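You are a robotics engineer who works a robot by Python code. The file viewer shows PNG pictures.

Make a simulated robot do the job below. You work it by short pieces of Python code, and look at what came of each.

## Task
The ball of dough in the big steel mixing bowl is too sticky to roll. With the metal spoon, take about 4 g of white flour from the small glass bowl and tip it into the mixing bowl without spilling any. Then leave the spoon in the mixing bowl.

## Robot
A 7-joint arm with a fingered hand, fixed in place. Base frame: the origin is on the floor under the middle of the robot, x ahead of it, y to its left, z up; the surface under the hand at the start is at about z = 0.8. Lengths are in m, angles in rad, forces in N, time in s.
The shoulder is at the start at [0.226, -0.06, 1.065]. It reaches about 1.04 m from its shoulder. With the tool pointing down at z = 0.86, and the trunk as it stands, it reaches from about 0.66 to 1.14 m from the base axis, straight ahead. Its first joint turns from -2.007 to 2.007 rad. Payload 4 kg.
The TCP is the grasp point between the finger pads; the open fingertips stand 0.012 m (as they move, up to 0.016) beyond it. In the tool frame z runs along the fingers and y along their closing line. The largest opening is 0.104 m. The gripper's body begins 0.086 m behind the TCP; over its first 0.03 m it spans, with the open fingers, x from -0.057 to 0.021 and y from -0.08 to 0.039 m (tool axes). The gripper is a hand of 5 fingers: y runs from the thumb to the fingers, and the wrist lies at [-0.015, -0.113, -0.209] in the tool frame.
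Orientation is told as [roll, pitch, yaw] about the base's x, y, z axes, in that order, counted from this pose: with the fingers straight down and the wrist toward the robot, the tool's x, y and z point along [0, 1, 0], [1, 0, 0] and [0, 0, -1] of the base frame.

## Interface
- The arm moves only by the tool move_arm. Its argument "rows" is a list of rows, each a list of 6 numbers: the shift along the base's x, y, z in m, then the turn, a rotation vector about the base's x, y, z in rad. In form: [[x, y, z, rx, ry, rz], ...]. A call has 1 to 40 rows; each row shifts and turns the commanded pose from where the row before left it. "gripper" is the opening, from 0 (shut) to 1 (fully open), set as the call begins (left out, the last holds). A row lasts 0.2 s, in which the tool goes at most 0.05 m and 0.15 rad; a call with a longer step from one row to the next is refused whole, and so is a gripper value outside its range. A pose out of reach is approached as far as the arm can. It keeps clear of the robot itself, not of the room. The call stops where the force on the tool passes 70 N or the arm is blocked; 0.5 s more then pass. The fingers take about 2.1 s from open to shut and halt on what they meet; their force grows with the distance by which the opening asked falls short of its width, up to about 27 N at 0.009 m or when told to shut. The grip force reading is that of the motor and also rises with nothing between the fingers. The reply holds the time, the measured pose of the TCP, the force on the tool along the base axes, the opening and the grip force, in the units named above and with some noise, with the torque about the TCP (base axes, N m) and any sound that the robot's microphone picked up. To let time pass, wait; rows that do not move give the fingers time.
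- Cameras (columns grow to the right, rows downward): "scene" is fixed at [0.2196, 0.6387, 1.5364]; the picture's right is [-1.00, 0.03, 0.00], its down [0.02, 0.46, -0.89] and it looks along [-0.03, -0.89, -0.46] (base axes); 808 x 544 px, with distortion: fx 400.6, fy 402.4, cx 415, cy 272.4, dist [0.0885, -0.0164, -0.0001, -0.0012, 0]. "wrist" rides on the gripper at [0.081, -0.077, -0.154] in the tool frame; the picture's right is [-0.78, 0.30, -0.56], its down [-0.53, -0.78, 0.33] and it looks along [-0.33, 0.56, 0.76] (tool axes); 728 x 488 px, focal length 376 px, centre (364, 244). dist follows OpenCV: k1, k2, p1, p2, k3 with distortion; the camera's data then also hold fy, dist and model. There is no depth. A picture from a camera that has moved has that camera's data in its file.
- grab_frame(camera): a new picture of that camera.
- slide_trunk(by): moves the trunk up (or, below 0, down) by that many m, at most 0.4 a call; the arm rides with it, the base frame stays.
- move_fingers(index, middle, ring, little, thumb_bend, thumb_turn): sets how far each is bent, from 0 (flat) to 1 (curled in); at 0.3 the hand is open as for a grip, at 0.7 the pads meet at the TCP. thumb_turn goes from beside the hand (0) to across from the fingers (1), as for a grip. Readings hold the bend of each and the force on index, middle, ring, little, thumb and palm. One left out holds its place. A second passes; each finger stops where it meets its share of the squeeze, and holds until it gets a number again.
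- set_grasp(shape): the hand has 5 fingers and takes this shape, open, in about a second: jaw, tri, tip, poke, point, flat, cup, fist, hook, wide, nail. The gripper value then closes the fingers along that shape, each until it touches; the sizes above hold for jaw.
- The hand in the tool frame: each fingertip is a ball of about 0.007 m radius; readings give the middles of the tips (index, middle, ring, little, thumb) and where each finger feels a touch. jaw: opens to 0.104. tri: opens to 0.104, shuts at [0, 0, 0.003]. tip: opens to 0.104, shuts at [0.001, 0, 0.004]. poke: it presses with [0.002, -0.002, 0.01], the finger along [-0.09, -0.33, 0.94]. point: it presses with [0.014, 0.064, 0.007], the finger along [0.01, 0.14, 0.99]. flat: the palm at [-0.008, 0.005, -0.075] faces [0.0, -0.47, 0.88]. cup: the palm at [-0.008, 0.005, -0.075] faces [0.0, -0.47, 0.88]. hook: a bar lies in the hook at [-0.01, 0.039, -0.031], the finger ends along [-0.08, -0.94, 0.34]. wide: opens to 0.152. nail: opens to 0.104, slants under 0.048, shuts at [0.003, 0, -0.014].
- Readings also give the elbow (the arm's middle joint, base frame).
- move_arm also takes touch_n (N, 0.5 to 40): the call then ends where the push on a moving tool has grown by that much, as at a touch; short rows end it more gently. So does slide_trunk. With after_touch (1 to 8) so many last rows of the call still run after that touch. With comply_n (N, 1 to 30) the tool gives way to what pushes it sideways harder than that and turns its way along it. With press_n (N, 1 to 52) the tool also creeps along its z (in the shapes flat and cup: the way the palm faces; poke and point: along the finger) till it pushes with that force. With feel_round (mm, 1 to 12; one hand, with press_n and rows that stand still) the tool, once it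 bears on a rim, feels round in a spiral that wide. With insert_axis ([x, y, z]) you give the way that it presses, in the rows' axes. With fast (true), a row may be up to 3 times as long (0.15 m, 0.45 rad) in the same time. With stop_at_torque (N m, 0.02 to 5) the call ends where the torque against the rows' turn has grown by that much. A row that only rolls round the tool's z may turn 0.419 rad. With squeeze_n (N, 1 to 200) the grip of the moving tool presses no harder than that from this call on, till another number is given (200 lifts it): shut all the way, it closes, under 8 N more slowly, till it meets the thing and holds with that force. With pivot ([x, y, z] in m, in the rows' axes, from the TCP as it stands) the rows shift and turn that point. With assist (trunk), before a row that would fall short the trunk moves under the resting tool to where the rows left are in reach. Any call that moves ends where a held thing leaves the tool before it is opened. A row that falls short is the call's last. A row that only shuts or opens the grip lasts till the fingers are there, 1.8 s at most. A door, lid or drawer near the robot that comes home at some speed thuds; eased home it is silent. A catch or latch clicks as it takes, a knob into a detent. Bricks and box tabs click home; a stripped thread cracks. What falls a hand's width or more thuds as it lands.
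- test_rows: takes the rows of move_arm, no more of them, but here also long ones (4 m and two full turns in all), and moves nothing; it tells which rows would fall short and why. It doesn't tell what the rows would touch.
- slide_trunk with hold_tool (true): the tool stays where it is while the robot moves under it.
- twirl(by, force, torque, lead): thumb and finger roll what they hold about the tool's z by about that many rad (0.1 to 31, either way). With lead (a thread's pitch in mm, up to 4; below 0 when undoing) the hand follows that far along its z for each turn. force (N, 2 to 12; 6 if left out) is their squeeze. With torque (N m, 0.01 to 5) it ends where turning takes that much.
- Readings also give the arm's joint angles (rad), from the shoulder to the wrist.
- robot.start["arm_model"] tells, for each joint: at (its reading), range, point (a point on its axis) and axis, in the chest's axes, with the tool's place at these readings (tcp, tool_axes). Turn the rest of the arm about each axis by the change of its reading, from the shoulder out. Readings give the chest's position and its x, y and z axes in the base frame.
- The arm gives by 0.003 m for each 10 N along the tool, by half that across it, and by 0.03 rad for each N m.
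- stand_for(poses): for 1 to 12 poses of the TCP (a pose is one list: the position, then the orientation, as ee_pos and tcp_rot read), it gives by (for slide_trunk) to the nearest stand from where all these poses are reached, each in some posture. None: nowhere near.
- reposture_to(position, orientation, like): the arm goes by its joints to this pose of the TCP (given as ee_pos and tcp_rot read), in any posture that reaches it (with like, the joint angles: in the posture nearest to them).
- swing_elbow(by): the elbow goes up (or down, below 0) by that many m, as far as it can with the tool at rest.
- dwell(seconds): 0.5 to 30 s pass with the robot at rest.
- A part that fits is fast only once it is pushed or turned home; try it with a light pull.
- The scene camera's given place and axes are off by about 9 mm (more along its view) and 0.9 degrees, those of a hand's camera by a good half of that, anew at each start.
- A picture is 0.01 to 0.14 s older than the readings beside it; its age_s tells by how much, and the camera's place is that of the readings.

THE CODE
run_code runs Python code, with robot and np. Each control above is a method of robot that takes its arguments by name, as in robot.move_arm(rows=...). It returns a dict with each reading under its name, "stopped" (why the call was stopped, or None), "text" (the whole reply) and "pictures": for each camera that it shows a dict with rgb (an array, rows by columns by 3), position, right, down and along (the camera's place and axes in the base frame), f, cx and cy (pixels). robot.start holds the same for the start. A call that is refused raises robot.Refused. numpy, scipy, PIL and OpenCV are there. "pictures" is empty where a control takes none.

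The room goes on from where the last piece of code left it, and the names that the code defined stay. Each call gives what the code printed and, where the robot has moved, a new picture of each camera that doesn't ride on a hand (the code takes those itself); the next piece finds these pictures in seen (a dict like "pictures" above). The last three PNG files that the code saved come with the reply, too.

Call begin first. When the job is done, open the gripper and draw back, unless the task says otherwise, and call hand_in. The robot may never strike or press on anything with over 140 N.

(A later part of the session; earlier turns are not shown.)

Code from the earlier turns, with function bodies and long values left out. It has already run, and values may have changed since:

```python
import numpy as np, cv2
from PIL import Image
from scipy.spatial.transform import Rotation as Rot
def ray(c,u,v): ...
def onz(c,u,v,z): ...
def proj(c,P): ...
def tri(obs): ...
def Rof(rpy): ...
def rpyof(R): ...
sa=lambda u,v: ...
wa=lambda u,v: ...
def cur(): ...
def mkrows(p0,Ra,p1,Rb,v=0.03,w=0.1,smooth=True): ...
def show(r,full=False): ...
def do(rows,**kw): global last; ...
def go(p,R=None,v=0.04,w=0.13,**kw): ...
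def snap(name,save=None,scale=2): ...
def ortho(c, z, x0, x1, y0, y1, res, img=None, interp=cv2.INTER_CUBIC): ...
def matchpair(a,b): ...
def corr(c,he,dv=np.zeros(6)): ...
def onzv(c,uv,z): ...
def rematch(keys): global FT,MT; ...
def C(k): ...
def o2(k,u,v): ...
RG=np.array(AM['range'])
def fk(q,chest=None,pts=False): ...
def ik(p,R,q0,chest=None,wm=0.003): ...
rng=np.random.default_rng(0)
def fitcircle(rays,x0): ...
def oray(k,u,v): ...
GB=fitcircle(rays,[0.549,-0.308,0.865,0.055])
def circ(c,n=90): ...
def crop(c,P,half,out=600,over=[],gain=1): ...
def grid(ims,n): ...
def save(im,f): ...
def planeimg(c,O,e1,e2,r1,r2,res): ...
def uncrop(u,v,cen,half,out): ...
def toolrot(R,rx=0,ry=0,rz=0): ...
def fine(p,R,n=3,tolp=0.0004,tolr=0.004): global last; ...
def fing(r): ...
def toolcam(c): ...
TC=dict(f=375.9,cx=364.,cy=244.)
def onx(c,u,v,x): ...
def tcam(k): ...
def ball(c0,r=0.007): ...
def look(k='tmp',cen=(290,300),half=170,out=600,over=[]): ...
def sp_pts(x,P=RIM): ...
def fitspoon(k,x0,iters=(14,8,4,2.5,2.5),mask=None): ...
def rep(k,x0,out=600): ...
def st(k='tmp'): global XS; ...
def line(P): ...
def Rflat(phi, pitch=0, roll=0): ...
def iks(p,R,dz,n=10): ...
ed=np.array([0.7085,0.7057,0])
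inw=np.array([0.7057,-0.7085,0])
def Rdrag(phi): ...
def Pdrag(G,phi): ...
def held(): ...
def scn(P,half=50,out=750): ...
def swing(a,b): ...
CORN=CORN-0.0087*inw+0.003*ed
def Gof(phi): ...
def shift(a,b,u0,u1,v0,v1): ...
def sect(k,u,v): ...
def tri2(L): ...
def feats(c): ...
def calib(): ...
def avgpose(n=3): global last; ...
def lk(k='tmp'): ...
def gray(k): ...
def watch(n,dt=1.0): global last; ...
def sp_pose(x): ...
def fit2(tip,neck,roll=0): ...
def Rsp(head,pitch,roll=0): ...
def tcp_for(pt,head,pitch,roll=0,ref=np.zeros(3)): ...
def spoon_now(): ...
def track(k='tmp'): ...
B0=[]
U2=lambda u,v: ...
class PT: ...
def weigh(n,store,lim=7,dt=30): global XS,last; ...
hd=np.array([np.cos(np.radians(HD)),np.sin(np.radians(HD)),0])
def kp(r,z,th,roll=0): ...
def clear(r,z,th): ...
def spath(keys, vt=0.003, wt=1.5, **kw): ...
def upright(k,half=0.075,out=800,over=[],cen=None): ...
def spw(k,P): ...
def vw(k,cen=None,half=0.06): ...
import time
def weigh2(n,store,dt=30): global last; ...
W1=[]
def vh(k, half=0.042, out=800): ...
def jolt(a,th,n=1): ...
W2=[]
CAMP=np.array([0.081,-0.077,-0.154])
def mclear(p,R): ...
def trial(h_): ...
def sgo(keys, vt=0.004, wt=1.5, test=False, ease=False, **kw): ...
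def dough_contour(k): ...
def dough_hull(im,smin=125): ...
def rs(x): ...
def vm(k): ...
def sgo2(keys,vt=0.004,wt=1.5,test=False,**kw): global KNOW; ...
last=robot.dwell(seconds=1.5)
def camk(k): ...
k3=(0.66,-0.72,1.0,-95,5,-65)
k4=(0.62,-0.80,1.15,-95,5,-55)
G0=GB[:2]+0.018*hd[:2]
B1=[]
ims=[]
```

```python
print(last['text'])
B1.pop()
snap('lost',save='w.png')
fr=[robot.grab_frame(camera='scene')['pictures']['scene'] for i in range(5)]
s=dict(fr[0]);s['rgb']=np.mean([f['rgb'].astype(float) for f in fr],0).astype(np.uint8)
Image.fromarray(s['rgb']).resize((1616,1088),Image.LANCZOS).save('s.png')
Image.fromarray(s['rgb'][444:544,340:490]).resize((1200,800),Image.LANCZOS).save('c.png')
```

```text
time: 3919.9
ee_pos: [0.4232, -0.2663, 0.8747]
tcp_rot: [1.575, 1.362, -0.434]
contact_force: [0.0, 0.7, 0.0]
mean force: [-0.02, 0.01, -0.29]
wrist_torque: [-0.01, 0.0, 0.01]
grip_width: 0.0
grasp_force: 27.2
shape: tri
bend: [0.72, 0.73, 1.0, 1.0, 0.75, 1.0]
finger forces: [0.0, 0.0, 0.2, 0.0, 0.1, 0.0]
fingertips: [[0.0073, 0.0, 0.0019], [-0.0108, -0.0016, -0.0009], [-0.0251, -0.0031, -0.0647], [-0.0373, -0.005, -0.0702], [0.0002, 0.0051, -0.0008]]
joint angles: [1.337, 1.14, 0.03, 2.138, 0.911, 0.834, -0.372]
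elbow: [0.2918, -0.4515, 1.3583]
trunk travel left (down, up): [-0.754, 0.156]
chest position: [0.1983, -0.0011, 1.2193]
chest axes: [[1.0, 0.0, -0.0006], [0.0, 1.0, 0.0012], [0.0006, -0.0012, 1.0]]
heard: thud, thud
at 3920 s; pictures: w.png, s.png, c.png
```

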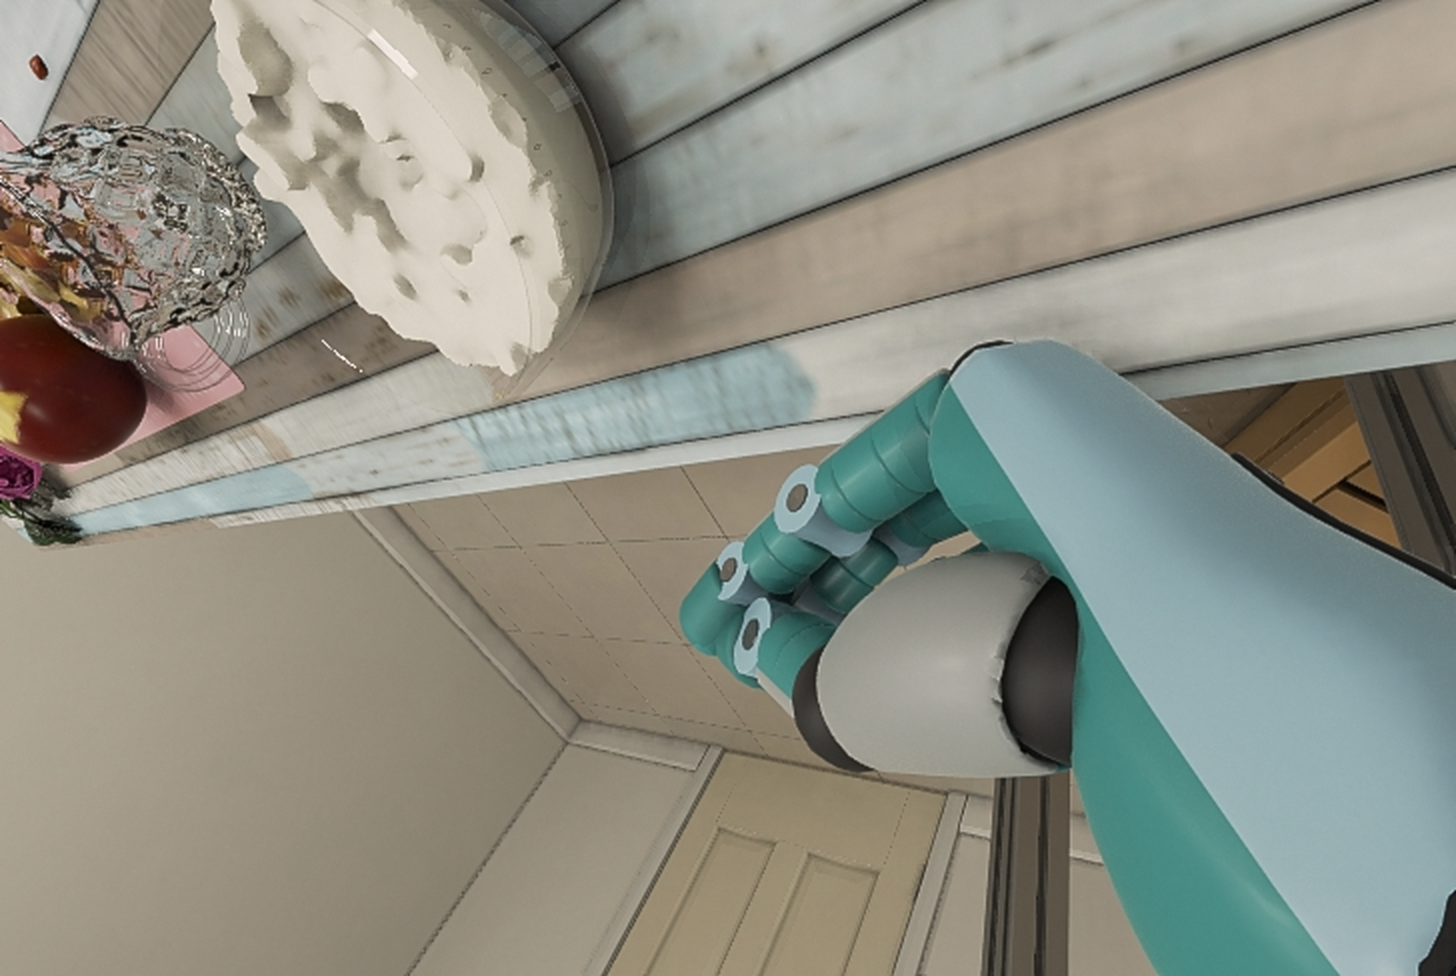

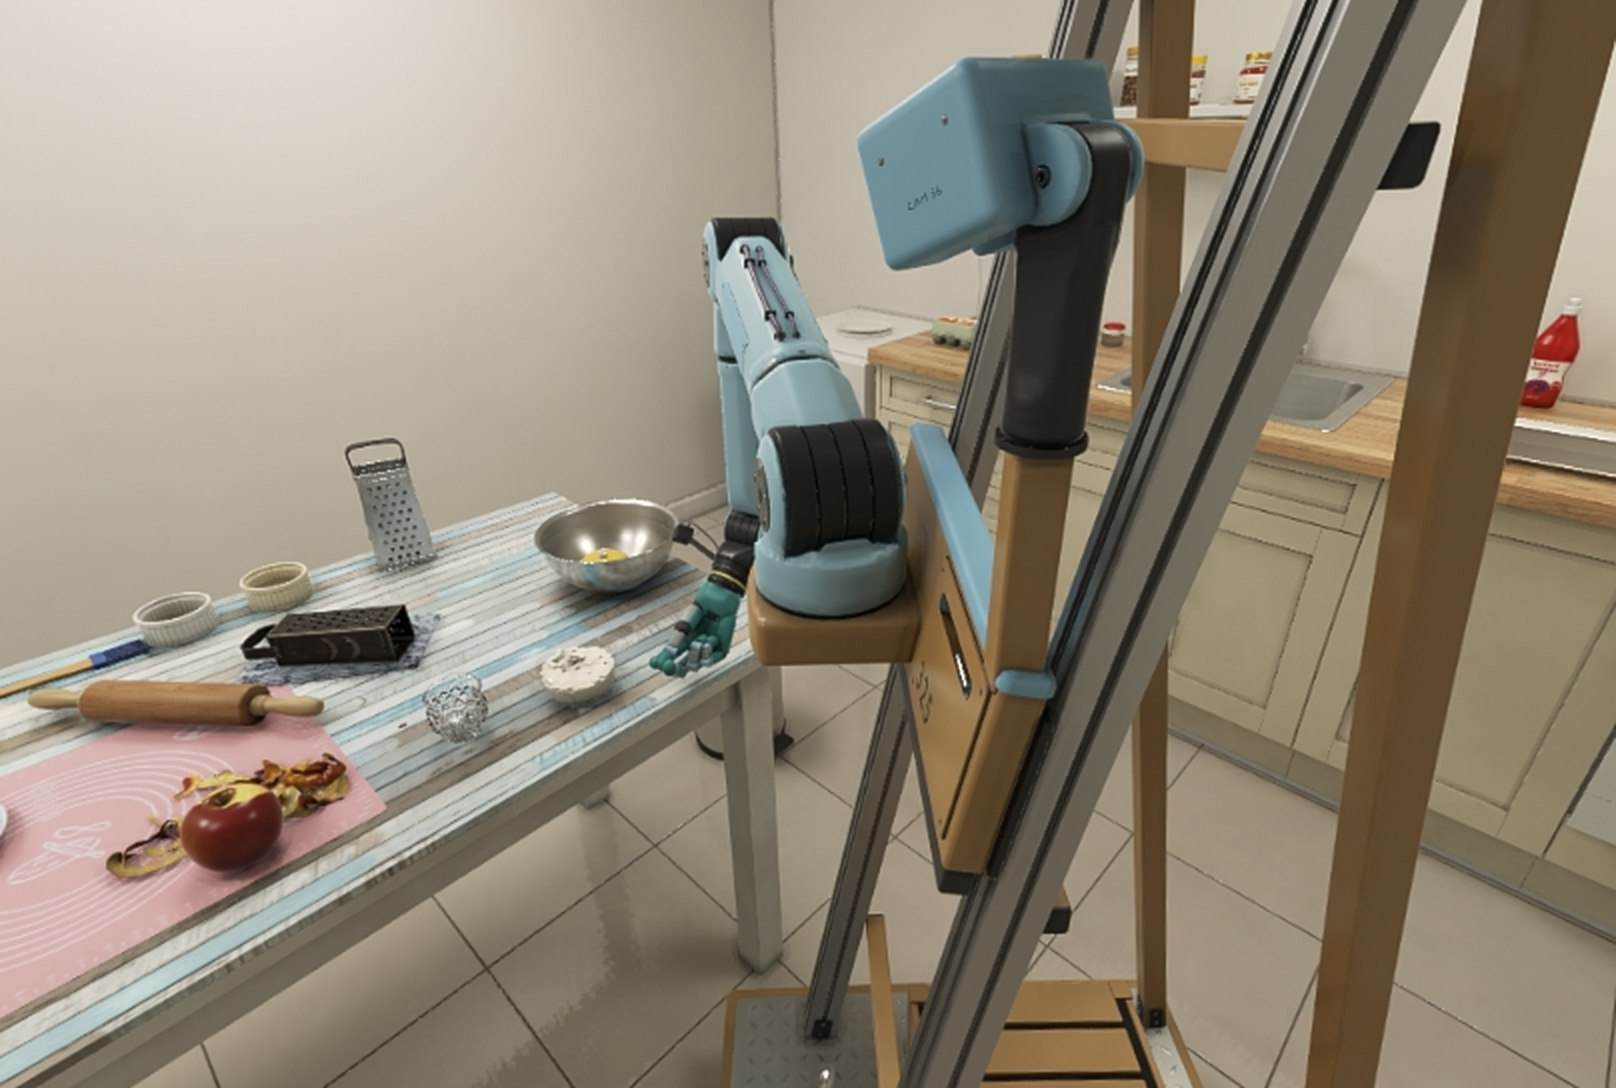

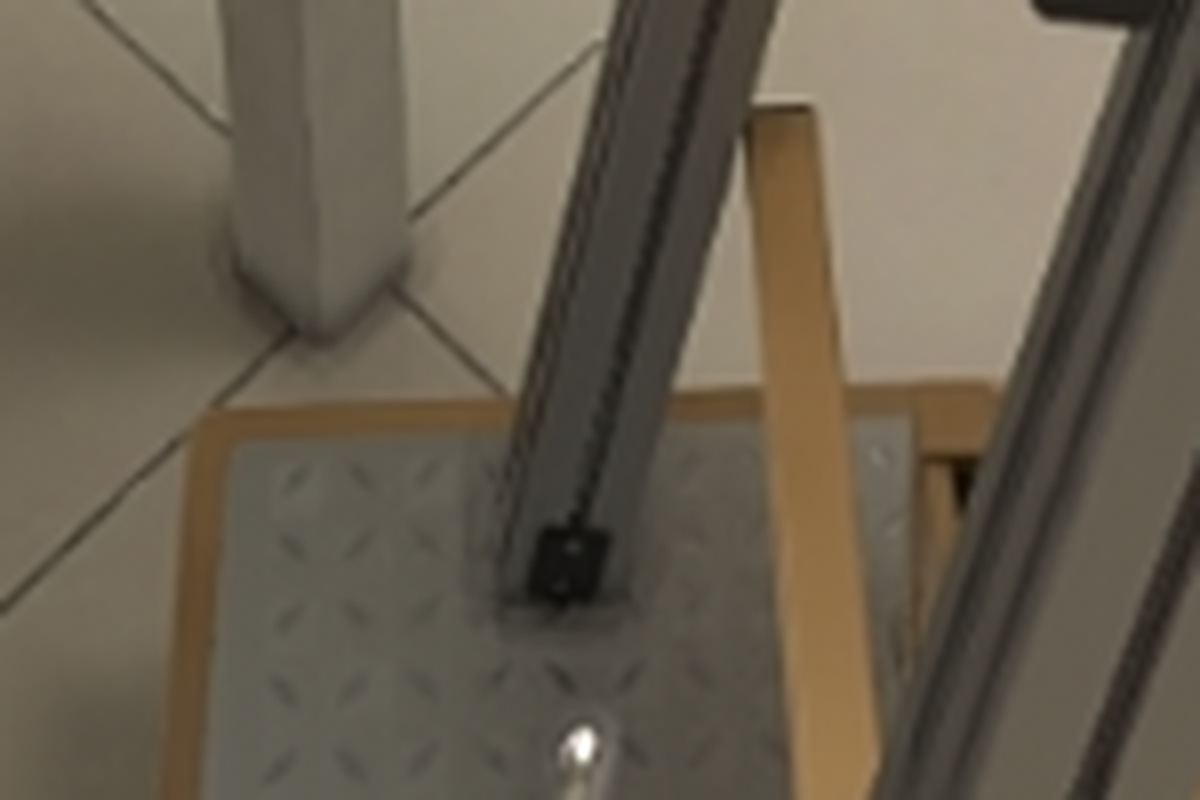

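```python
def est():
    b=np.array(B0+B1)[:,2];w=np.array(W2)[:,2];w1=np.array(W1)[:,2]
    sd=np.sqrt((b.var()*len(b)+w.var()*len(w)+w1.var()*len(w1))/(len(b)+len(w)+len(w1)-3))
    print('sd',sd.round(4),'base',b.mean().round(4),len(b),'m2',((b.mean()-w.mean())/9.81e-3).round(2),'+-',(sd*np.sqrt(1/len(b)+1/len(w))/9.81e-3).round(2),'m1',((b.mean()-w1.mean())/9.81e-3).round(2),'+-',(sd*np.sqrt(1/len(b)+1/len(w1))/9.81e-3).round(2))
est()
for z in (0.1,0.15,0.2,0.25,0.3):
    print(z,[onz(s,u,v,z).round(3) for u,v in [(412.5,537),(365,495.5),(410,518)]])
print('leg foot',onz(s,379.5,486,0).round(3))
print({k:robot.start[k] for k in robot.start if k not in('pictures','text','arm_model')})
```

```text
sd 0.0248 base -0.4397 34 m2 3.67 +- 0.59 m1 5.43 +- 0.71
0.1 [array([ 0.199, -0.202,  0.1  ]), array([ 0.372, -0.351,  0.1  ]), array([ 0.206, -0.264,  0.1  ])]
0.15 [array([ 0.199, -0.172,  0.15 ]), array([ 0.366, -0.317,  0.15 ]), array([ 0.206, -0.232,  0.15 ])]
0.2 [array([ 0.2  , -0.143,  0.2  ]), array([ 0.361, -0.282,  0.2  ]), array([ 0.207, -0.201,  0.2  ])]
0.25 [array([ 0.201, -0.114,  0.25 ]), array([ 0.356, -0.248,  0.25 ]), array([ 0.207, -0.17 ,  0.25 ])]
0.3 [array([ 0.201, -0.085,  0.3  ]), array([ 0.35 , -0.214,  0.3  ]), array([ 0.208, -0.138,  0.3  ])]
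leg foot [ 0.326 -0.457 -0.   ]
{'stopped': None, 'time': 0.0, 'ee_pos': [0.6281, -0.3862, 1.1802], 'tcp_rot': [-0.002, 0.002, -0.001], 'contact_force': [0.1, 0.6, 0.1], 'wrist_torque': [0.03, 0.0, -0.03], 'grip_width': 0.1037, 'grasp_force': 0.0, 'shape': 'jaw', 'bend': [0.3, 0.3, 0.3, 0.3, 0.3, 0.97], 'finger forces': [0.1, 0.0, 0.0, 0.0, 0.0, 0.0], 'fingertips': [[0.0062, 0.0576, 0.0025], [-0.0109, 0.0598, 0.0044], [-0.0281, 0.0594, -0.0001], [-0.0427, 0.0569, -0.0187], [-0.0003, -0.0591, 0.0019]], 'joint angles': [0.449, 0.103, -0.456, 1.834, 0.703, 0.899, -1.253], 'elbow': [0.2895, -0.1082, 1.4829], 'trunk travel left (down, up)': [-0.6, 0.31], 'chest position': [0.2279, -0.0015, 1.065], 'chest axes': [[1.0, 0.0002, -0.0008], [-0.0002, 1.0, 0.0006], [0.0008, -0.0006, 1.0]]}
at 3920 s; pictures: none, as the robot has not moved
```

```python
def tabdist(P):
    P=np.atleast_2d(P);a=(P[:,:2]-np.array(CORN)[:2])@np.array(inw)[:2];b=(P[:,:2]-np.array(CORN)[:2])@np.array(ed)[:2];z=P[:,2]
    d1=np.linalg.norm(np.c_[np.maximum(-a,0),np.maximum(-b,0),np.maximum(np.maximum(0.66-z,z-0.80),0)],axis=1)
    d2=np.linalg.norm(np.c_[np.maximum(np.abs(a-0.06)-0.04,0),np.maximum(np.abs(b-0.06)-0.04,0),np.maximum(z-0.8,0)],axis=1)
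    d3=np.linalg.norm(np.c_[np.maximum(0.04-a,0),np.maximum(-b,0),np.maximum(np.maximum(0.8-z,z-0.91),0)],axis=1)
    return np.minimum(np.minimum(d1,d2),d3)
def armpts(q,chest=None):
    p,R,P=fk(q,chest,True);L=[P[1],P[3],P[5],p+R@np.array([-0.015,-0.02,-0.09]),p]
    A=np.concatenate([np.linspace(a,b,8) for a,b in zip(L,L[1:])]+[[p+R@CAMP]])
    r=np.r_[[0.075]*8,[0.06]*8,[0.055]*8,np.linspace(0.07,0.04,8),0.035]
    return A,r
def armclear(q,chest=None):
    A,r=armpts(q,chest);return (tabdist(A)-r).min()
def chest_at(z): return np.array([0.2279-(z-1.065)*0.188,-0.001,z])
def camof(p,R): return dict(position=R@TC['position']+p,right=R@TC['right'],down=R@TC['down'],along=R@TC['along'],f=TC['f'],cx=TC['cx'],cy=TC['cy'])
def follow(poses,q=None,chest=None,n=6,verb=True):
    q=np.array(last['joint angles']) if q is None else q;p0,Ra=fk(q,chest)
    for p1,Rb in poses:
        rv=Rot.from_matrix(Rb@Ra.T).as_rotvec();mm=9;cc=9;ee=0
        for t in np.linspace(0,1,n+1)[1:]:
            q,e,m=ik(p0+(np.array(p1)-p0)*t,Rot.from_rotvec(rv*t).as_matrix()@Ra,q,chest);mm=min(mm,m);cc=min(cc,armclear(q,chest));ee=max(ee,e)
        if verb: print(np.round(p1,3),'q',q.round(2),'err',round(ee,3),'margin',round(mm,2),'table',round(cc,3),'elbow',fk(q,chest,True)[2][3].round(2))
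        p0,Ra=np.array(p1),Rb
    return q
def trows(poses):
    p0,Ra=cur();rows=[]
    for p1,Rb in poses: rows+=mkrows(p0,Ra,p1,Rb,1,1,False);p0,Ra=np.array(p1),Rb
    t=robot.test_rows(rows=[[float(x) for x in r] for r in rows])['text'];print(t.split('\n')[0]);return t
p,R=cur();go(p+[0,0,0.13],v=0.02)
last=robot.set_grasp(shape='jaw')
p,R=cur()
V1=[([0.60,-0.15,1.02],Rof([0,0,0.3])),([0.62,0.12,0.95],Rof([0,0.2,0.5])),([0.55,0.15,0.85],Rof([0,0.75,0.5]))]
follow(V1);trows(V1)
print(proj(camof(*map(np.array,V1[-1])),np.array([[0.2,-0.17,0.15],[0.2,0,0.15]])))
```

```text
t 3922.4 pos [0.4229, -0.2662, 1.0035] rot [1.562, 1.363, -0.449] F [-0.4, -0.1, -0.5] T [0.0, -0.01, 0.0] w 0.0 g 27.3 stop None
[ 0.6  -0.15  1.02] q [ 1.26  0.67  0.96  2.51  0.25 -0.27 -1.1 ] err 0.0 margin 0.06 table 0.056 elbow [ 0.31 -0.32  1.54]
[0.62 0.12 0.95] q [ 0.21  0.75  0.65  2.32  0.84 -0.4  -1.16] err 0.0 margin 0.04 table 0.063 elbow [ 0.51 -0.1   1.51]
[0.55 0.15 0.85] q [-0.01  1.05  0.59  2.04  1.99 -0.58 -2.16] err 0.0 margin 0.28 table 0.137 elbow [ 0.58 -0.03  1.4 ]
every row is in reach
[[232.3897 349.6515]
 [194.3899 294.2164]]
at 3926 s; pictures: scene
```

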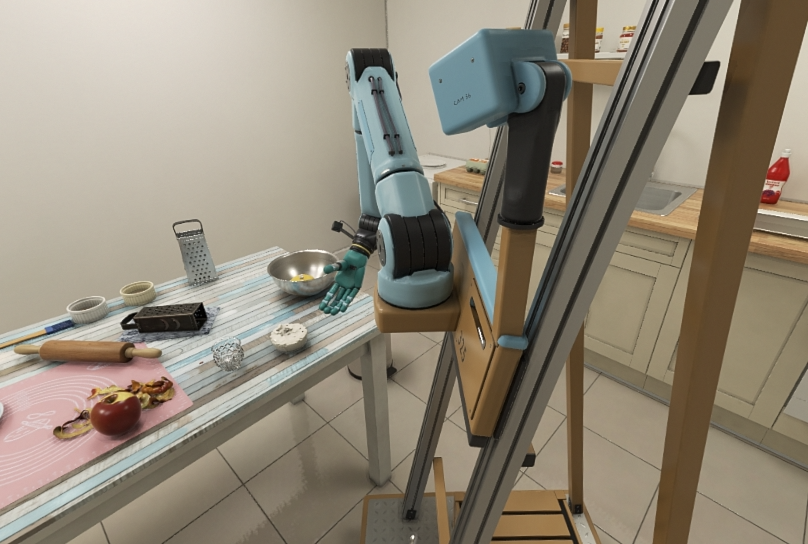

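```python
V1=[([0.70,-0.20,1.06],Rof([0,0,0.2])),([0.76,0.20,1.0],Rof([0,0.15,0.4])),([0.62,0.20,0.85],Rof([0,0.65,0.3]))]
follow(V1);trows(V1)
for p,R in V1:
    go(p,R,v=0.035,w=0.1)
    if last['stopped']: break
print(last['joint angles'],last['elbow'])
snap('f1',save='w.png')
```

```text
[ 0.7  -0.2   1.06] q [ 1.08  0.6   0.8   2.2   0.61 -0.04 -1.3 ] err 0.0 margin 0.28 table 0.063 elbow [ 0.35 -0.28  1.55]
[0.76 0.2  1.  ] q [-0.02  0.77  0.53  1.88  1.7  -0.32 -1.87] err 0.0 margin 0.34 table 0.081 elbow [ 0.52 -0.03  1.5 ]
[0.62 0.2  0.85] q [-0.05  1.09  0.61  1.86  2.02 -0.59 -2.04] err 0.0 margin 0.68 table 0.124 elbow [ 0.59 -0.02  1.39]
every row is in reach
t 3935.7 pos [0.7006, -0.199, 1.0591] rot [-0.003, -0.002, 0.195] F [0.0, 0.6, 0.5] T [0.01, 0.01, 0.0] w 0.0978 g 0.1 stop None
t 3940.7 pos [0.761, 0.2014, 1.0001] rot [0.004, 0.149, 0.402] F [0.2, 0.2, 0.4] T [0.03, 0.01, 0.01] w 0.0978 g 0.1 stop None
t 3943.4 pos [0.6188, 0.1985, 0.8503] rot [-0.004, 0.653, 0.302] F [-0.2, 0.1, -0.1] T [0.02, -0.01, 0.02] w 0.0978 g 0.0 stop None
[-0.087, 1.056, 0.55, 1.868, 2.087, -0.553, -2.079] [0.5795, -0.0029, 1.3977]
at 3944 s; pictures: scene, w.png
```

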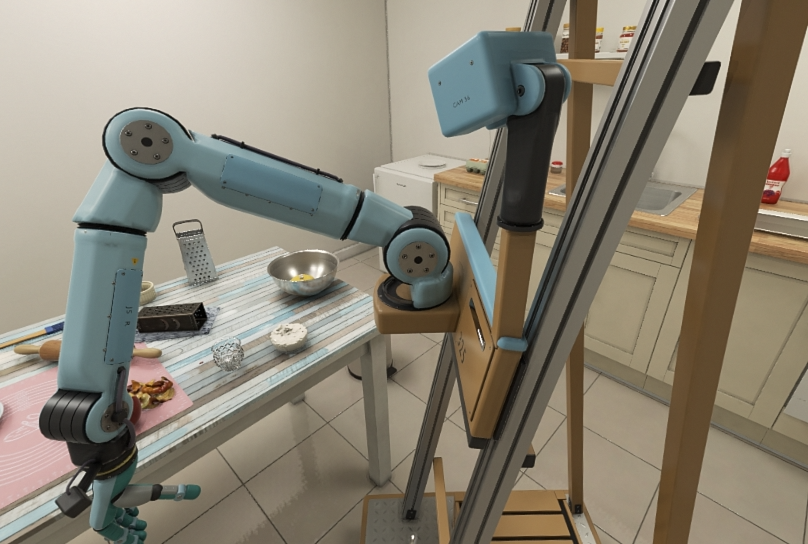

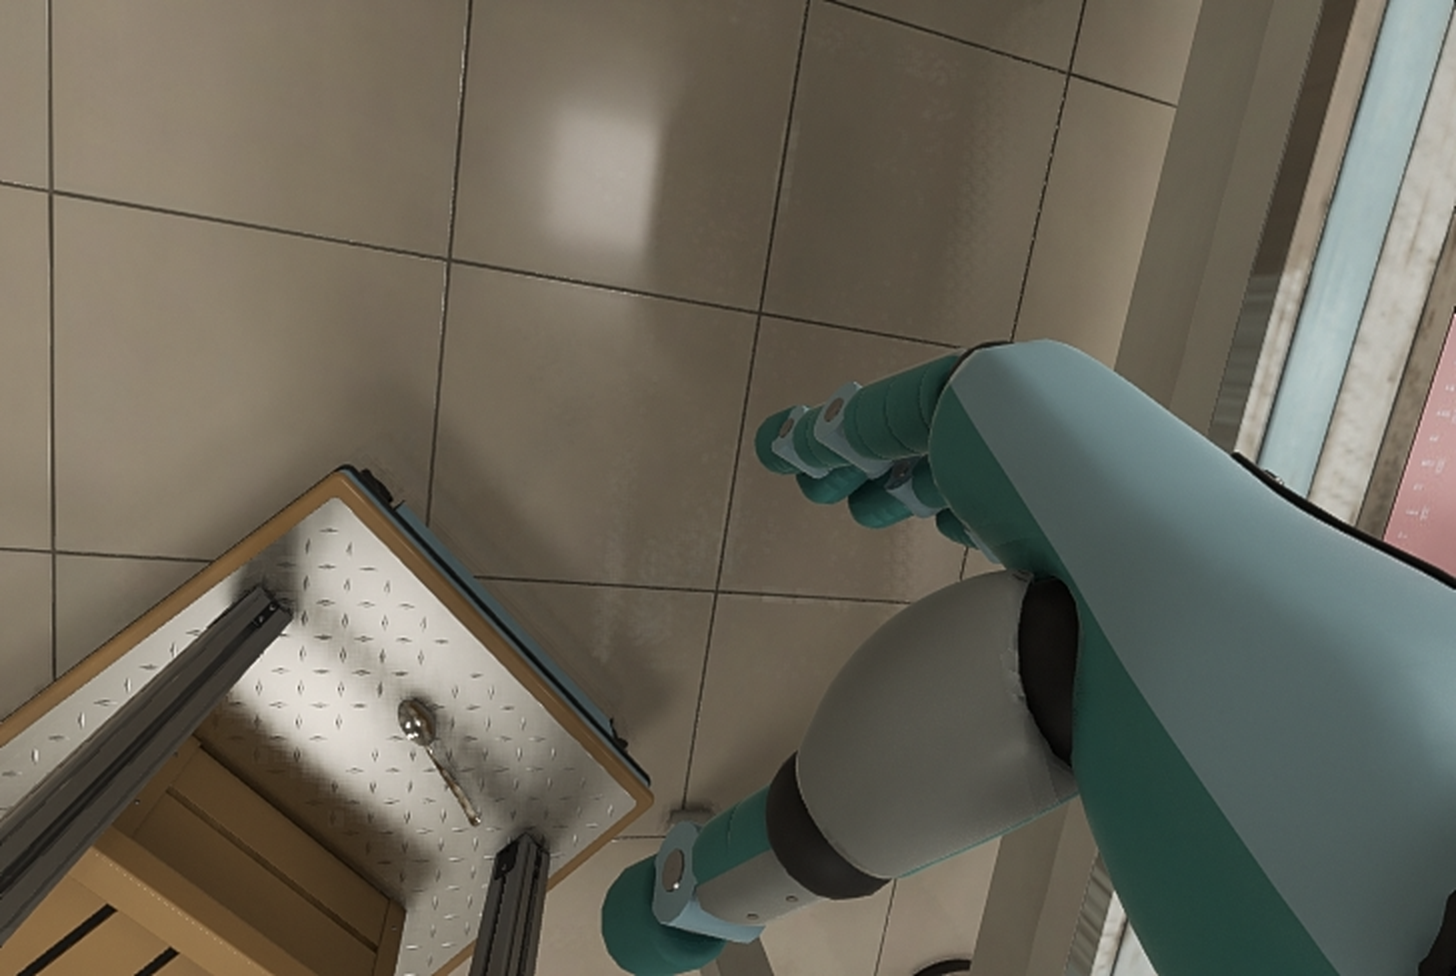

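```python
c=C('f1')
E,r=tri([(s,412.5,535),(c,477/2,824/2)]);print('end',E.round(3),r)
K,r=tri([(s,365,495.5),(c,653/2,797/2)]);print('corner',K.round(3),r)
zp=K[2]
for n_,u in [('tip',(404,698)),('neck',(427,745)),('end',(478,825)),('corner+y',(340,470)),('rail-y',(520,845)),('rail+y',(278,598)),('box-y',(404,905)),('box+y',(198,738))]:
    print(n_,onz(c,u[0]/2,u[1]/2,zp).round(3))
save(crop(c,(222,380),50,1000),'c.png')
for rpy in [[0,0,0],[0,0.3,0],[0,0.6,0],[0,0,3.14],[0,0.3,3.14],[0,-0.3,3.14],[0,0,1.57],[0,0,-1.57]]:
    for dz in (0.06,0.02,0.008):
        try: r=robot.stand_for(poses=[[0.22,-0.10,float(zp+dz),*rpy]]);print(rpy,dz,r['text'][:200])
        except Exception as e: print(rpy,dz,e)
```

```text
end [ 0.201 -0.157  0.162] [0.0123 0.0123]
corner [ 0.368 -0.306  0.138] [0.0158 0.0158]
tip [0.245 0.031 0.138]
neck [ 0.223 -0.033  0.138]
end [ 0.194 -0.158  0.138]
corner+y [0.373 0.275 0.138]
rail-y [ 0.21  -0.217  0.138]
rail+y [0.231 0.208 0.138]
box-y [ 0.062 -0.179  0.138]
box+y [0.062 0.141 0.138]
[0, 0, 0] 0.06 by: None
[0, 0, 0] 0.02 by: None
[0, 0, 0] 0.008 by: None
[0, 0.3, 0] 0.06 by: None
[0, 0.3, 0] 0.02 by: None
[0, 0.3, 0] 0.008 by: None
[0, 0.6, 0] 0.06 by: None
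[0, 0.6, 0] 0.02 by: None
[0, 0.6, 0] 0.008 by: None
[0, 0, 3.14] 0.06 by: -0.4
[0, 0, 3.14] 0.02 by: None
[0, 0, 3.14] 0.008 by: None
[0, 0.3, 3.14] 0.06 by: None
[0, 0.3, 3.14] 0.02 by: None
[0, 0.3, 3.14] 0.008 by: None
[0, -0.3, 3.14] 0.06 by: None
[0, -0.3, 3.14] 0.02 by: None
[0, -0.3, 3.14] 0.008 by: None
[0, 0, 1.57] 0.06 by: None
[0, 0, 1.57] 0.02 by: None
[0, 0, 1.57] 0.008 by: None
[0, 0, -1.57] 0.06 by: -0.5
[0, 0, -1.57] 0.02 by: None
[0, 0, -1.57] 0.008 by: None
at 3957 s; pictures: scene, c.png
```

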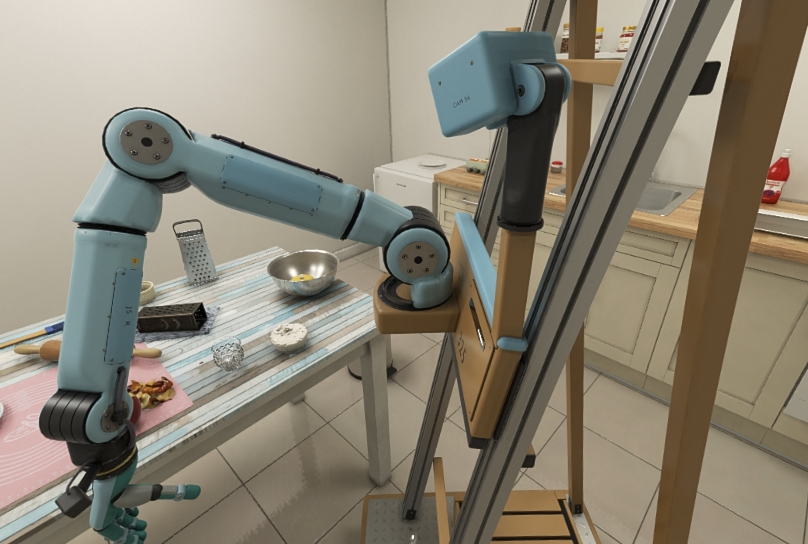

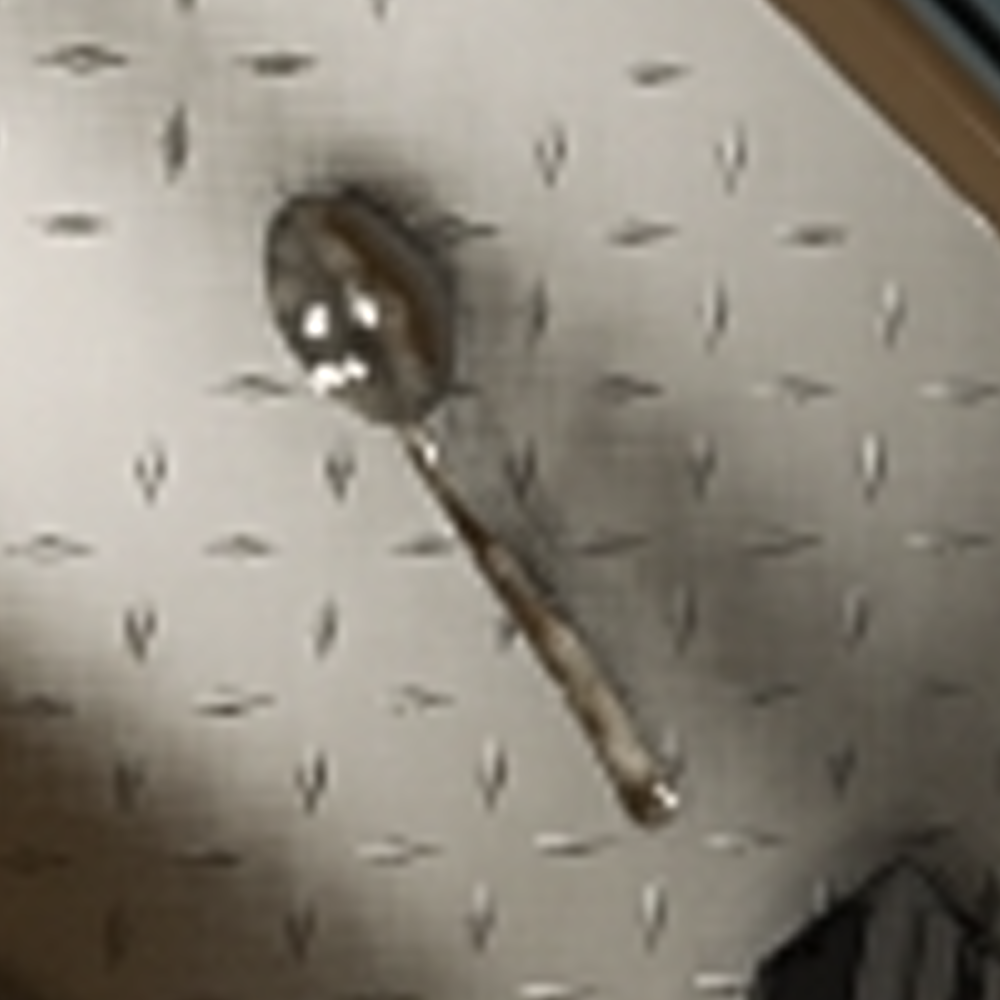

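```python
def sf(p,rpy):
    r=robot.stand_for(poses=[[float(x) for x in [*p,*rpy]]]);return r.get('by')
def lowest(xy,rpy,lo=0.14,hi=0.23,n=5):
    b=sf([*xy,hi],rpy)
    if b is None: return None
    for i in range(n):
        m=(lo+hi)/2;bb=sf([*xy,m],rpy)
        if bb is None: lo=m
        else: hi=m;b=bb
    return round(hi,4),b
t0=time.time()
for rpy in [[0,0,3.14],[0,0,-1.57],[0,0,2.85],[0,0.3,3.14],[0,-0.3,3.14]]:
    print(rpy,lowest((0.225,-0.03),rpy),round(time.time()-t0))
```

```text
[0, 0, 3.14] (0.185, -0.4) 7
[0, 0, -1.57] (0.185, -0.4) 10
[0, 0, 2.85] (0.185, -0.4) 14
[0, 0.3, 3.14] None 14
[0, -0.3, 3.14] (0.2019, -0.4) 17
at 3969 s; pictures: scene
```

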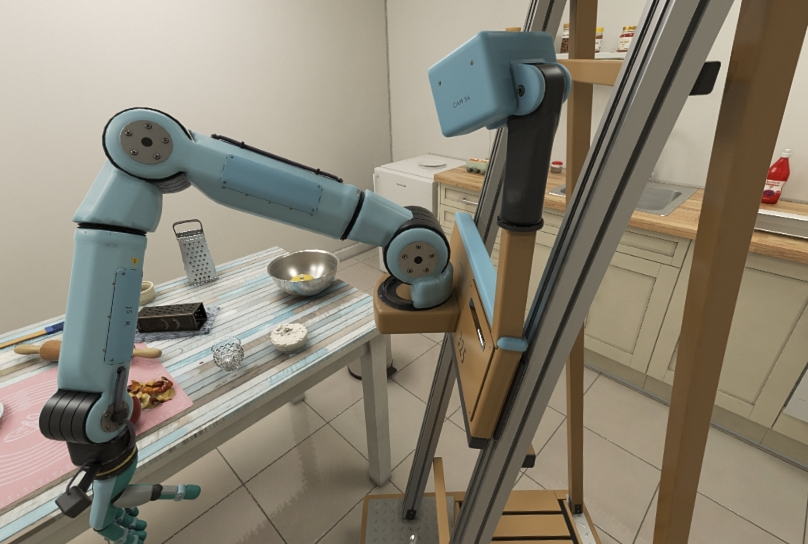

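```python
import linecache,re
ks=sorted([k for k in linecache.cache if re.fullmatch(r'code\d+',k)],key=lambda k:int(k[4:]))
print(len(ks))
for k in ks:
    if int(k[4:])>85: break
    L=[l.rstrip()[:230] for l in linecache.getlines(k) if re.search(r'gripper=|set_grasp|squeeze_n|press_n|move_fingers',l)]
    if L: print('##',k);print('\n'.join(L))
```

```text
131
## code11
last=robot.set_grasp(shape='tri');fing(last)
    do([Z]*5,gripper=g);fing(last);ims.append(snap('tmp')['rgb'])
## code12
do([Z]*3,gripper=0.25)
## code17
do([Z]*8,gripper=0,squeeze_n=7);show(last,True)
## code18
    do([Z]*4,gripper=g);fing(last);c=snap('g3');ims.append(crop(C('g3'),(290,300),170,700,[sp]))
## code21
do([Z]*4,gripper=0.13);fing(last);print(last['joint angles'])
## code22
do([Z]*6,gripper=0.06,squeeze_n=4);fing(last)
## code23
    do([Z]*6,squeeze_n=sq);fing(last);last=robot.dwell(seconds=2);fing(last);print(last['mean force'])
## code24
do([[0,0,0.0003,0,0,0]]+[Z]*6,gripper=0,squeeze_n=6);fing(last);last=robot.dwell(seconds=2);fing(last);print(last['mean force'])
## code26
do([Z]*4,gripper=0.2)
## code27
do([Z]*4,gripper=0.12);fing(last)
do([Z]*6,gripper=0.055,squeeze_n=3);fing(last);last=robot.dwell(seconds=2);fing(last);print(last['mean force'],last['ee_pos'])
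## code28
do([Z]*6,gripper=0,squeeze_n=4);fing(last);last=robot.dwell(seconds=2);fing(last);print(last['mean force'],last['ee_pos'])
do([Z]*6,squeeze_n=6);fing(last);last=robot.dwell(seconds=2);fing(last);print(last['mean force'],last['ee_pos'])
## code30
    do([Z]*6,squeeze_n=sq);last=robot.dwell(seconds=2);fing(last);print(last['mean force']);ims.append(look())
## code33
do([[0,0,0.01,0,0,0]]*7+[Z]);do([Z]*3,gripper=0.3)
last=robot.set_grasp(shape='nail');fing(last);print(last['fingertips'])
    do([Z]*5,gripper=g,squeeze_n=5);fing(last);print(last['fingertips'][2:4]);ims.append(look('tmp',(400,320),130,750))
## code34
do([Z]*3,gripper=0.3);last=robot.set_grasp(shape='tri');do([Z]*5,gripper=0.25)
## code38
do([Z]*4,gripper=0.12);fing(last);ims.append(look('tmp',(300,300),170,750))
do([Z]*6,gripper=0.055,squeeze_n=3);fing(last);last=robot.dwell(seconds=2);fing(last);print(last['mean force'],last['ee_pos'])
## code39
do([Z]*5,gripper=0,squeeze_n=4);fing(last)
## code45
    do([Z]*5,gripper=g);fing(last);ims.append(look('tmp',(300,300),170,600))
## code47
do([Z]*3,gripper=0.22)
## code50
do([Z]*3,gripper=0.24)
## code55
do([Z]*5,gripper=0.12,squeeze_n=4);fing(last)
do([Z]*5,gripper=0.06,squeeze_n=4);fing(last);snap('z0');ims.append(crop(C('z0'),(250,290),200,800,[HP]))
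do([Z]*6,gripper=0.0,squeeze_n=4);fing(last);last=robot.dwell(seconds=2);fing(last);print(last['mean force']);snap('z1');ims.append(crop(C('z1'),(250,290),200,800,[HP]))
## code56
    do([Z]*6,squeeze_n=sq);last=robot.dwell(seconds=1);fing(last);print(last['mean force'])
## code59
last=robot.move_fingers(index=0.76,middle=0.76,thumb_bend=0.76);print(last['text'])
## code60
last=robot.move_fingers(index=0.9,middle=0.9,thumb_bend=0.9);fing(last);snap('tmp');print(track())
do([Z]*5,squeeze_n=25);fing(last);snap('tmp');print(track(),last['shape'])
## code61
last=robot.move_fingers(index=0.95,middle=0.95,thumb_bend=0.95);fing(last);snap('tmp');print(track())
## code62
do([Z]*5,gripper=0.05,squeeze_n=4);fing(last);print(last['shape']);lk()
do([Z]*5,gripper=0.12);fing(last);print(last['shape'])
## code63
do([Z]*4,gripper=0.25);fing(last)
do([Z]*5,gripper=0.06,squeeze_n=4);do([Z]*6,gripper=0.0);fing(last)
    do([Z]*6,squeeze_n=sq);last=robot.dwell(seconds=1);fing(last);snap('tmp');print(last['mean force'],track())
at 3969 s; pictures: none, as the robot has not moved
```

```python
ch2=chest_at(0.82)
def allsol(p,R,chest,n=30):
    sols=[]
    for i in range(n):
        q,e,m=ik(np.array(p),R,rng.uniform(RG[:,0],RG[:,1])*0.8,chest)
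        if e<0.01 and not any(np.abs(q-s_[0]).max()<0.5 for s_ in sols): sols.append((q,m))
    for q,m in sorted(sols,key=lambda s_:-s_[1]):
        P=fk(q,chest,True)[2];print(q.round(2),'m',round(m,2),'elbow',P[3].round(2),'wrist',P[5].round(2),'table',round(armclear(q,chest),3))
    return sols
for zc in (0.82,0.72):
    print(zc);S=allsol([0.225,-0.05,0.19],Rof([0,0,2.88]),chest_at(zc))
```

```text
0.82
[ 0.58  2.    0.09  2.23  0.57 -0.53  2.4 ] m 0.34 elbow [ 0.59 -0.26  0.61] wrist [ 0.34 -0.06  0.4 ] table -0.075
[-0.76  2.03 -0.13  2.23  2.28  0.96  1.52] m 0.34 elbow [0.54 0.19 0.6 ] wrist [ 0.34 -0.06  0.4 ] table 0.169
[ 1.12  2.06  0.16  2.23  0.85 -0.9   1.77] m 0.34 elbow [ 0.44 -0.38  0.59] wrist [ 0.34 -0.06  0.4 ] table -0.062
[-0.63  2.01 -0.12  2.23 -0.85 -0.86 -1.73] m 0.34 elbow [0.57 0.15 0.6 ] wrist [ 0.34 -0.06  0.4 ] table 0.127
[ 1.11  2.06  0.16  2.23 -2.29  0.89 -1.37] m 0.34 elbow [ 0.44 -0.38  0.59] wrist [ 0.34 -0.06  0.4 ] table -0.062
[-1.33  2.11 -0.18  2.23 -0.81 -1.38 -1.22] m 0.34 elbow [0.36 0.27 0.57] wrist [ 0.34 -0.06  0.4 ] table 0.18
0.72
[-1.04  1.97 -0.14  2.52  2.34  1.28  1.56] m 0.05 elbow [0.49 0.26 0.52] wrist [ 0.34 -0.06  0.4 ] table 0.166
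[ 0.74  1.91  0.1   2.52  0.55 -0.77  2.36] m 0.05 elbow [ 0.58 -0.32  0.54] wrist [ 0.34 -0.06  0.4 ] table -0.029
[-0.38  1.9  -0.07  2.52 -0.62 -0.82 -2.17] m 0.05 elbow [0.65 0.08 0.55] wrist [ 0.34 -0.06  0.4 ] table 0.064
[ 1.36  1.98  0.15  2.52  0.79 -1.18  1.76] m 0.05 elbow [ 0.38 -0.42  0.51] wrist [ 0.34 -0.06  0.4 ] table -0.048
[ 1.36  1.99  0.15  2.52 -2.35  1.18 -1.39] m 0.05 elbow [ 0.37 -0.42  0.51] wrist [ 0.34 -0.06  0.4 ] table -0.051
[-1.21  1.99 -0.15  2.52 -0.8  -1.41 -1.46] m 0.05 elbow [0.43 0.28 0.51] wrist [ 0.34 -0.06  0.4 ] table 0.166
at 3969 s; pictures: none, as the robot has not moved
```

```python
q0=np.array(last['joint angles']);chn=np.array(last['chest position'])
pI=np.array([0.40,0.10,0.68]);RI=Rof([0,0,2.88])
qI,e,m=ik(pI,RI,np.array([-0.75,1.9,-0.12,2.1,-0.85,-0.86,-1.73]),chn);print(qI.round(2),e,m)
for t in np.linspace(0,1,9):
    q=q0+(qI-q0)*t;p,R,P=fk(q,chn,True);print(p.round(2),'elbow',P[3].round(2),'wrist',P[5].round(2),round(armclear(q,chn),3))
print([round(armclear(qI,chest_at(z)),3) for z in np.linspace(1.22,0.82,9)])
print(rpyof(RI))
```

```text
[-0.95  1.5  -0.45  2.08 -1.59 -1.01 -0.68] 4.5593581564276624e-05 0.4894948658995206
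[0.62 0.2  0.85] elbow [ 0.58 -0.01  1.4 ] wrist [0.66 0.2  1.09] 0.134
[0.64 0.15 0.8 ] elbow [0.59 0.03 1.37] wrist [0.63 0.2  1.04] 0.097
[0.67 0.13 0.77] elbow [0.58 0.07 1.35] wrist [0.6  0.19 0.99] 0.068
[0.69 0.14 0.75] elbow [0.58 0.11 1.33] wrist [0.58 0.18 0.95] 0.061
[0.68 0.17 0.73] elbow [0.56 0.15 1.3 ] wrist [0.55 0.16 0.92] 0.089
[0.64 0.21 0.7 ] elbow [0.54 0.18 1.28] wrist [0.53 0.14 0.9 ] 0.144
[0.56 0.21 0.67] elbow [0.52 0.22 1.26] wrist [0.52 0.12 0.89] 0.167
[0.48 0.18 0.66] elbow [0.49 0.25 1.23] wrist [0.51 0.1  0.89] 0.157
[0.4  0.1  0.68] elbow [0.46 0.27 1.21] wrist [0.51 0.09 0.89] 0.14
[np.float64(0.142), np.float64(0.127), np.float64(0.116), np.float64(0.109), np.float64(0.103), np.float64(0.097), np.float64(0.104), np.float64(0.122), np.float64(0.14)]
[0.   0.   2.88]
at 3969 s; pictures: none, as the robot has not moved
```

```python
V=[([0.48,0.36,0.82],Rof([0,0.55,0.9]))]
follow(V);trows(V)
go(*V[0],v=0.035,w=0.1)
q0=np.array(last['joint angles']);chn=np.array(last['chest position']);print(q0,last['elbow'])
pI=np.array([0.38,0.20,0.68]);RI=Rof([0,0,2.88])
qI,e,m=ik(pI,RI,np.array([-0.95,1.5,-0.3,2.08,-1.4,-1.0,-0.9]),chn);print(qI.round(2),e,m)
for t in np.linspace(0,1,9):
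    q=q0+(qI-q0)*t;p,R,P=fk(q,chn,True);print(p.round(2),'elbow',P[3].round(2),'wrist',P[5].round(2),round(armclear(q,chn),3))
snap('f2',save='w.png')
```

```text
[0.48 0.36 0.82] q [-0.53  1.11  0.54  1.87  1.8  -0.48 -1.98] err 0.0 margin 0.66 table 0.17 elbow [0.53 0.16 1.37]
every row is in reach
t 3974.4 pos [0.4801, 0.3621, 0.8184] rot [-0.003, 0.546, 0.891] F [-0.5, -0.2, 0.8] T [0.01, -0.01, -0.02] w 0.0978 g 0.0 stop None
[-0.536  1.112  0.532  1.868  1.791 -0.475 -1.97 ] [0.5252, 0.1634, 1.3775]
[-1.08  1.44 -0.37  1.99 -1.59 -0.97 -0.45] 8.46347728267718e-06 0.5795798298484671
[0.48 0.36 0.82] elbow [0.53 0.16 1.38] wrist [0.5  0.36 1.06] 0.341
[0.52 0.33 0.78] elbow [0.52 0.18 1.36] wrist [0.49 0.35 1.02] 0.304
[0.56 0.32 0.76] elbow [0.51 0.21 1.34] wrist [0.48 0.32 0.98] 0.281
[0.58 0.33 0.74] elbow [0.5  0.23 1.32] wrist [0.48 0.3  0.95] 0.275
[0.57 0.35 0.72] elbow [0.48 0.25 1.3 ] wrist [0.47 0.28 0.93] 0.288
[0.54 0.36 0.7 ] elbow [0.47 0.26 1.29] wrist [0.47 0.25 0.91] 0.291
[0.48 0.34 0.68] elbow [0.45 0.28 1.27] wrist [0.48 0.23 0.9 ] 0.269
[0.42 0.29 0.67] elbow [0.43 0.3  1.25] wrist [0.48 0.21 0.89] 0.247
[0.38 0.2  0.68] elbow [0.41 0.31 1.24] wrist [0.49 0.19 0.89] 0.224
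at 3976 s; pictures: scene, w.png
```

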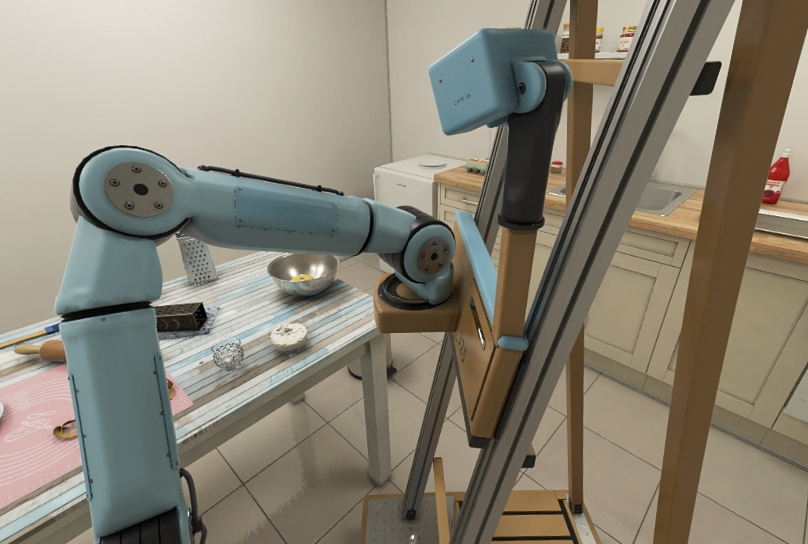

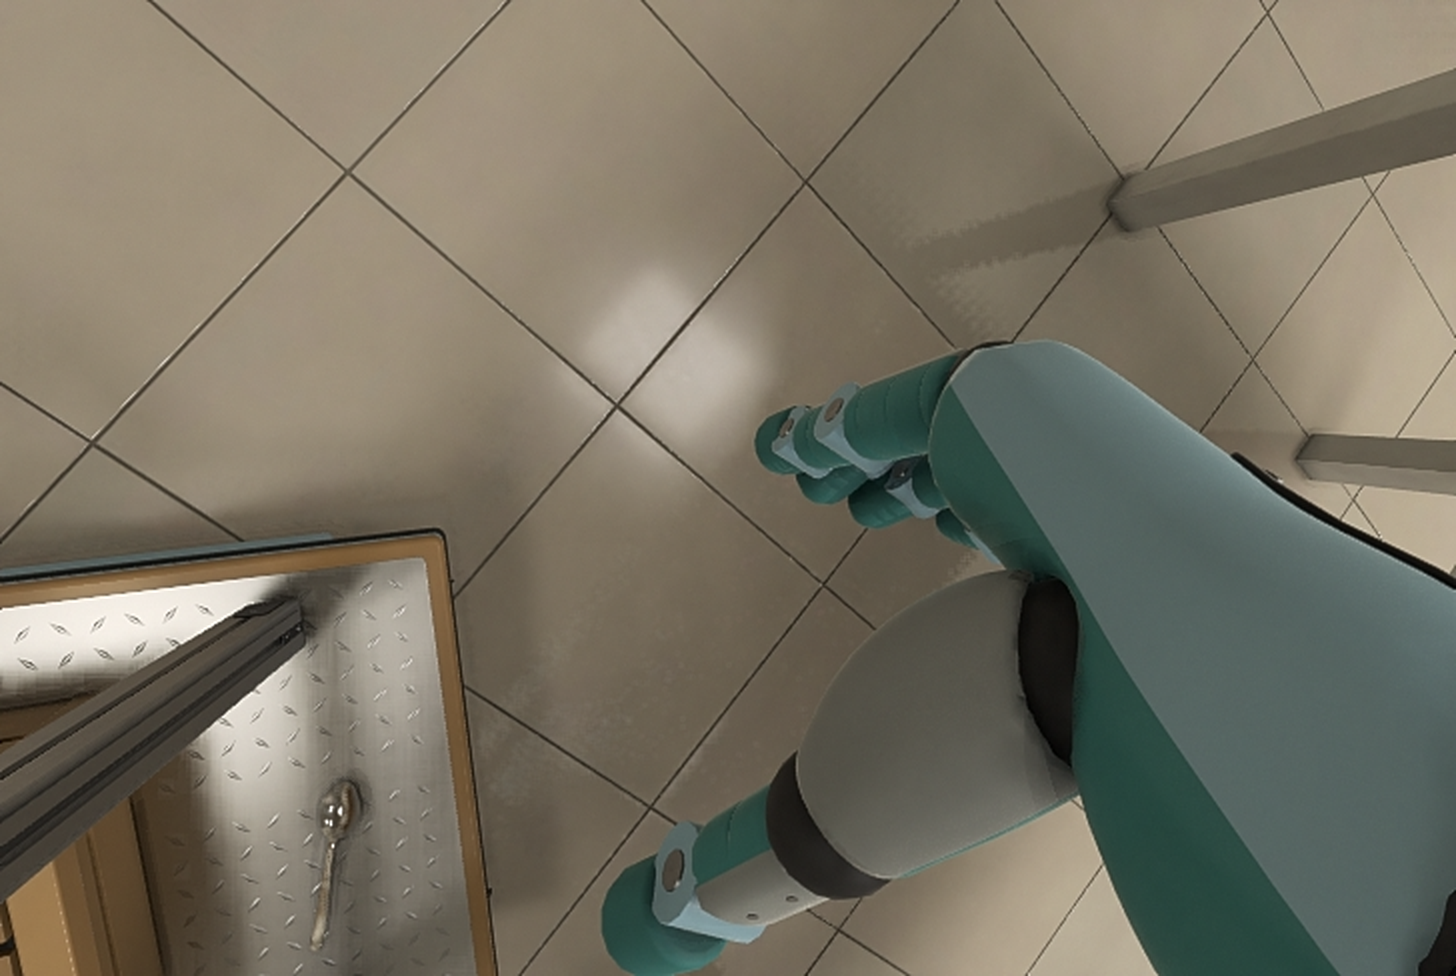

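```python
last=robot.reposture_to(position=[float(x) for x in pI],orientation=[0,0,2.88],like=[float(x) for x in qI]);show(last);print(last['joint angles'],last['elbow'])
q=np.array(last['joint angles']);cl=[round(armclear(q,chest_at(z)),3) for z in np.linspace(1.22,0.82,9)];print(cl)
if min(cl)>0.1 and not last['stopped']:
    for i in range(2):
        last=robot.slide_trunk(by=-0.19);show(last);print(last['chest position'],last['elbow'])
        if last['stopped']: break
snap('f3',save='w.png')
```

```text
t 3982.8 pos [0.3802, 0.1997, 0.6795] rot [-0.001, 0.0, 2.879] F [0.6, -0.4, -1.0] T [0.01, 0.0, 0.03] w 0.0978 g 0.0 stop None
[-1.04, 1.443, -0.333, 1.969, -1.606, -0.929, -0.447] [0.4238, 0.3001, 1.2431]
[np.float64(0.222), np.float64(0.207), np.float64(0.198), np.float64(0.192), np.float64(0.185), np.float64(0.18), np.float64(0.184), np.float64(0.196), np.float64(0.18)]
t 3986.2 pos [0.3797, 0.2001, 0.4918] rot [-0.001, 0.0, 2.879] F [0.5, -0.2, 0.1] T [0.0, 0.03, 0.0] w 0.0978 g 0.0 stop None
[0.2332, -0.0002, 1.0354] [0.5146, 0.2559, 1.0729]
t 3989.6 pos [0.3795, 0.2007, 0.3027] rot [-0.001, 0.0, 2.879] F [0.8, 0.8, 0.2] T [-0.01, 0.0, -0.01] w 0.0978 g 0.1 stop None
[0.266, 0.0008, 0.8453] [0.5733, 0.2307, 0.8787]
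at 3991 s; pictures: scene, w.png
```

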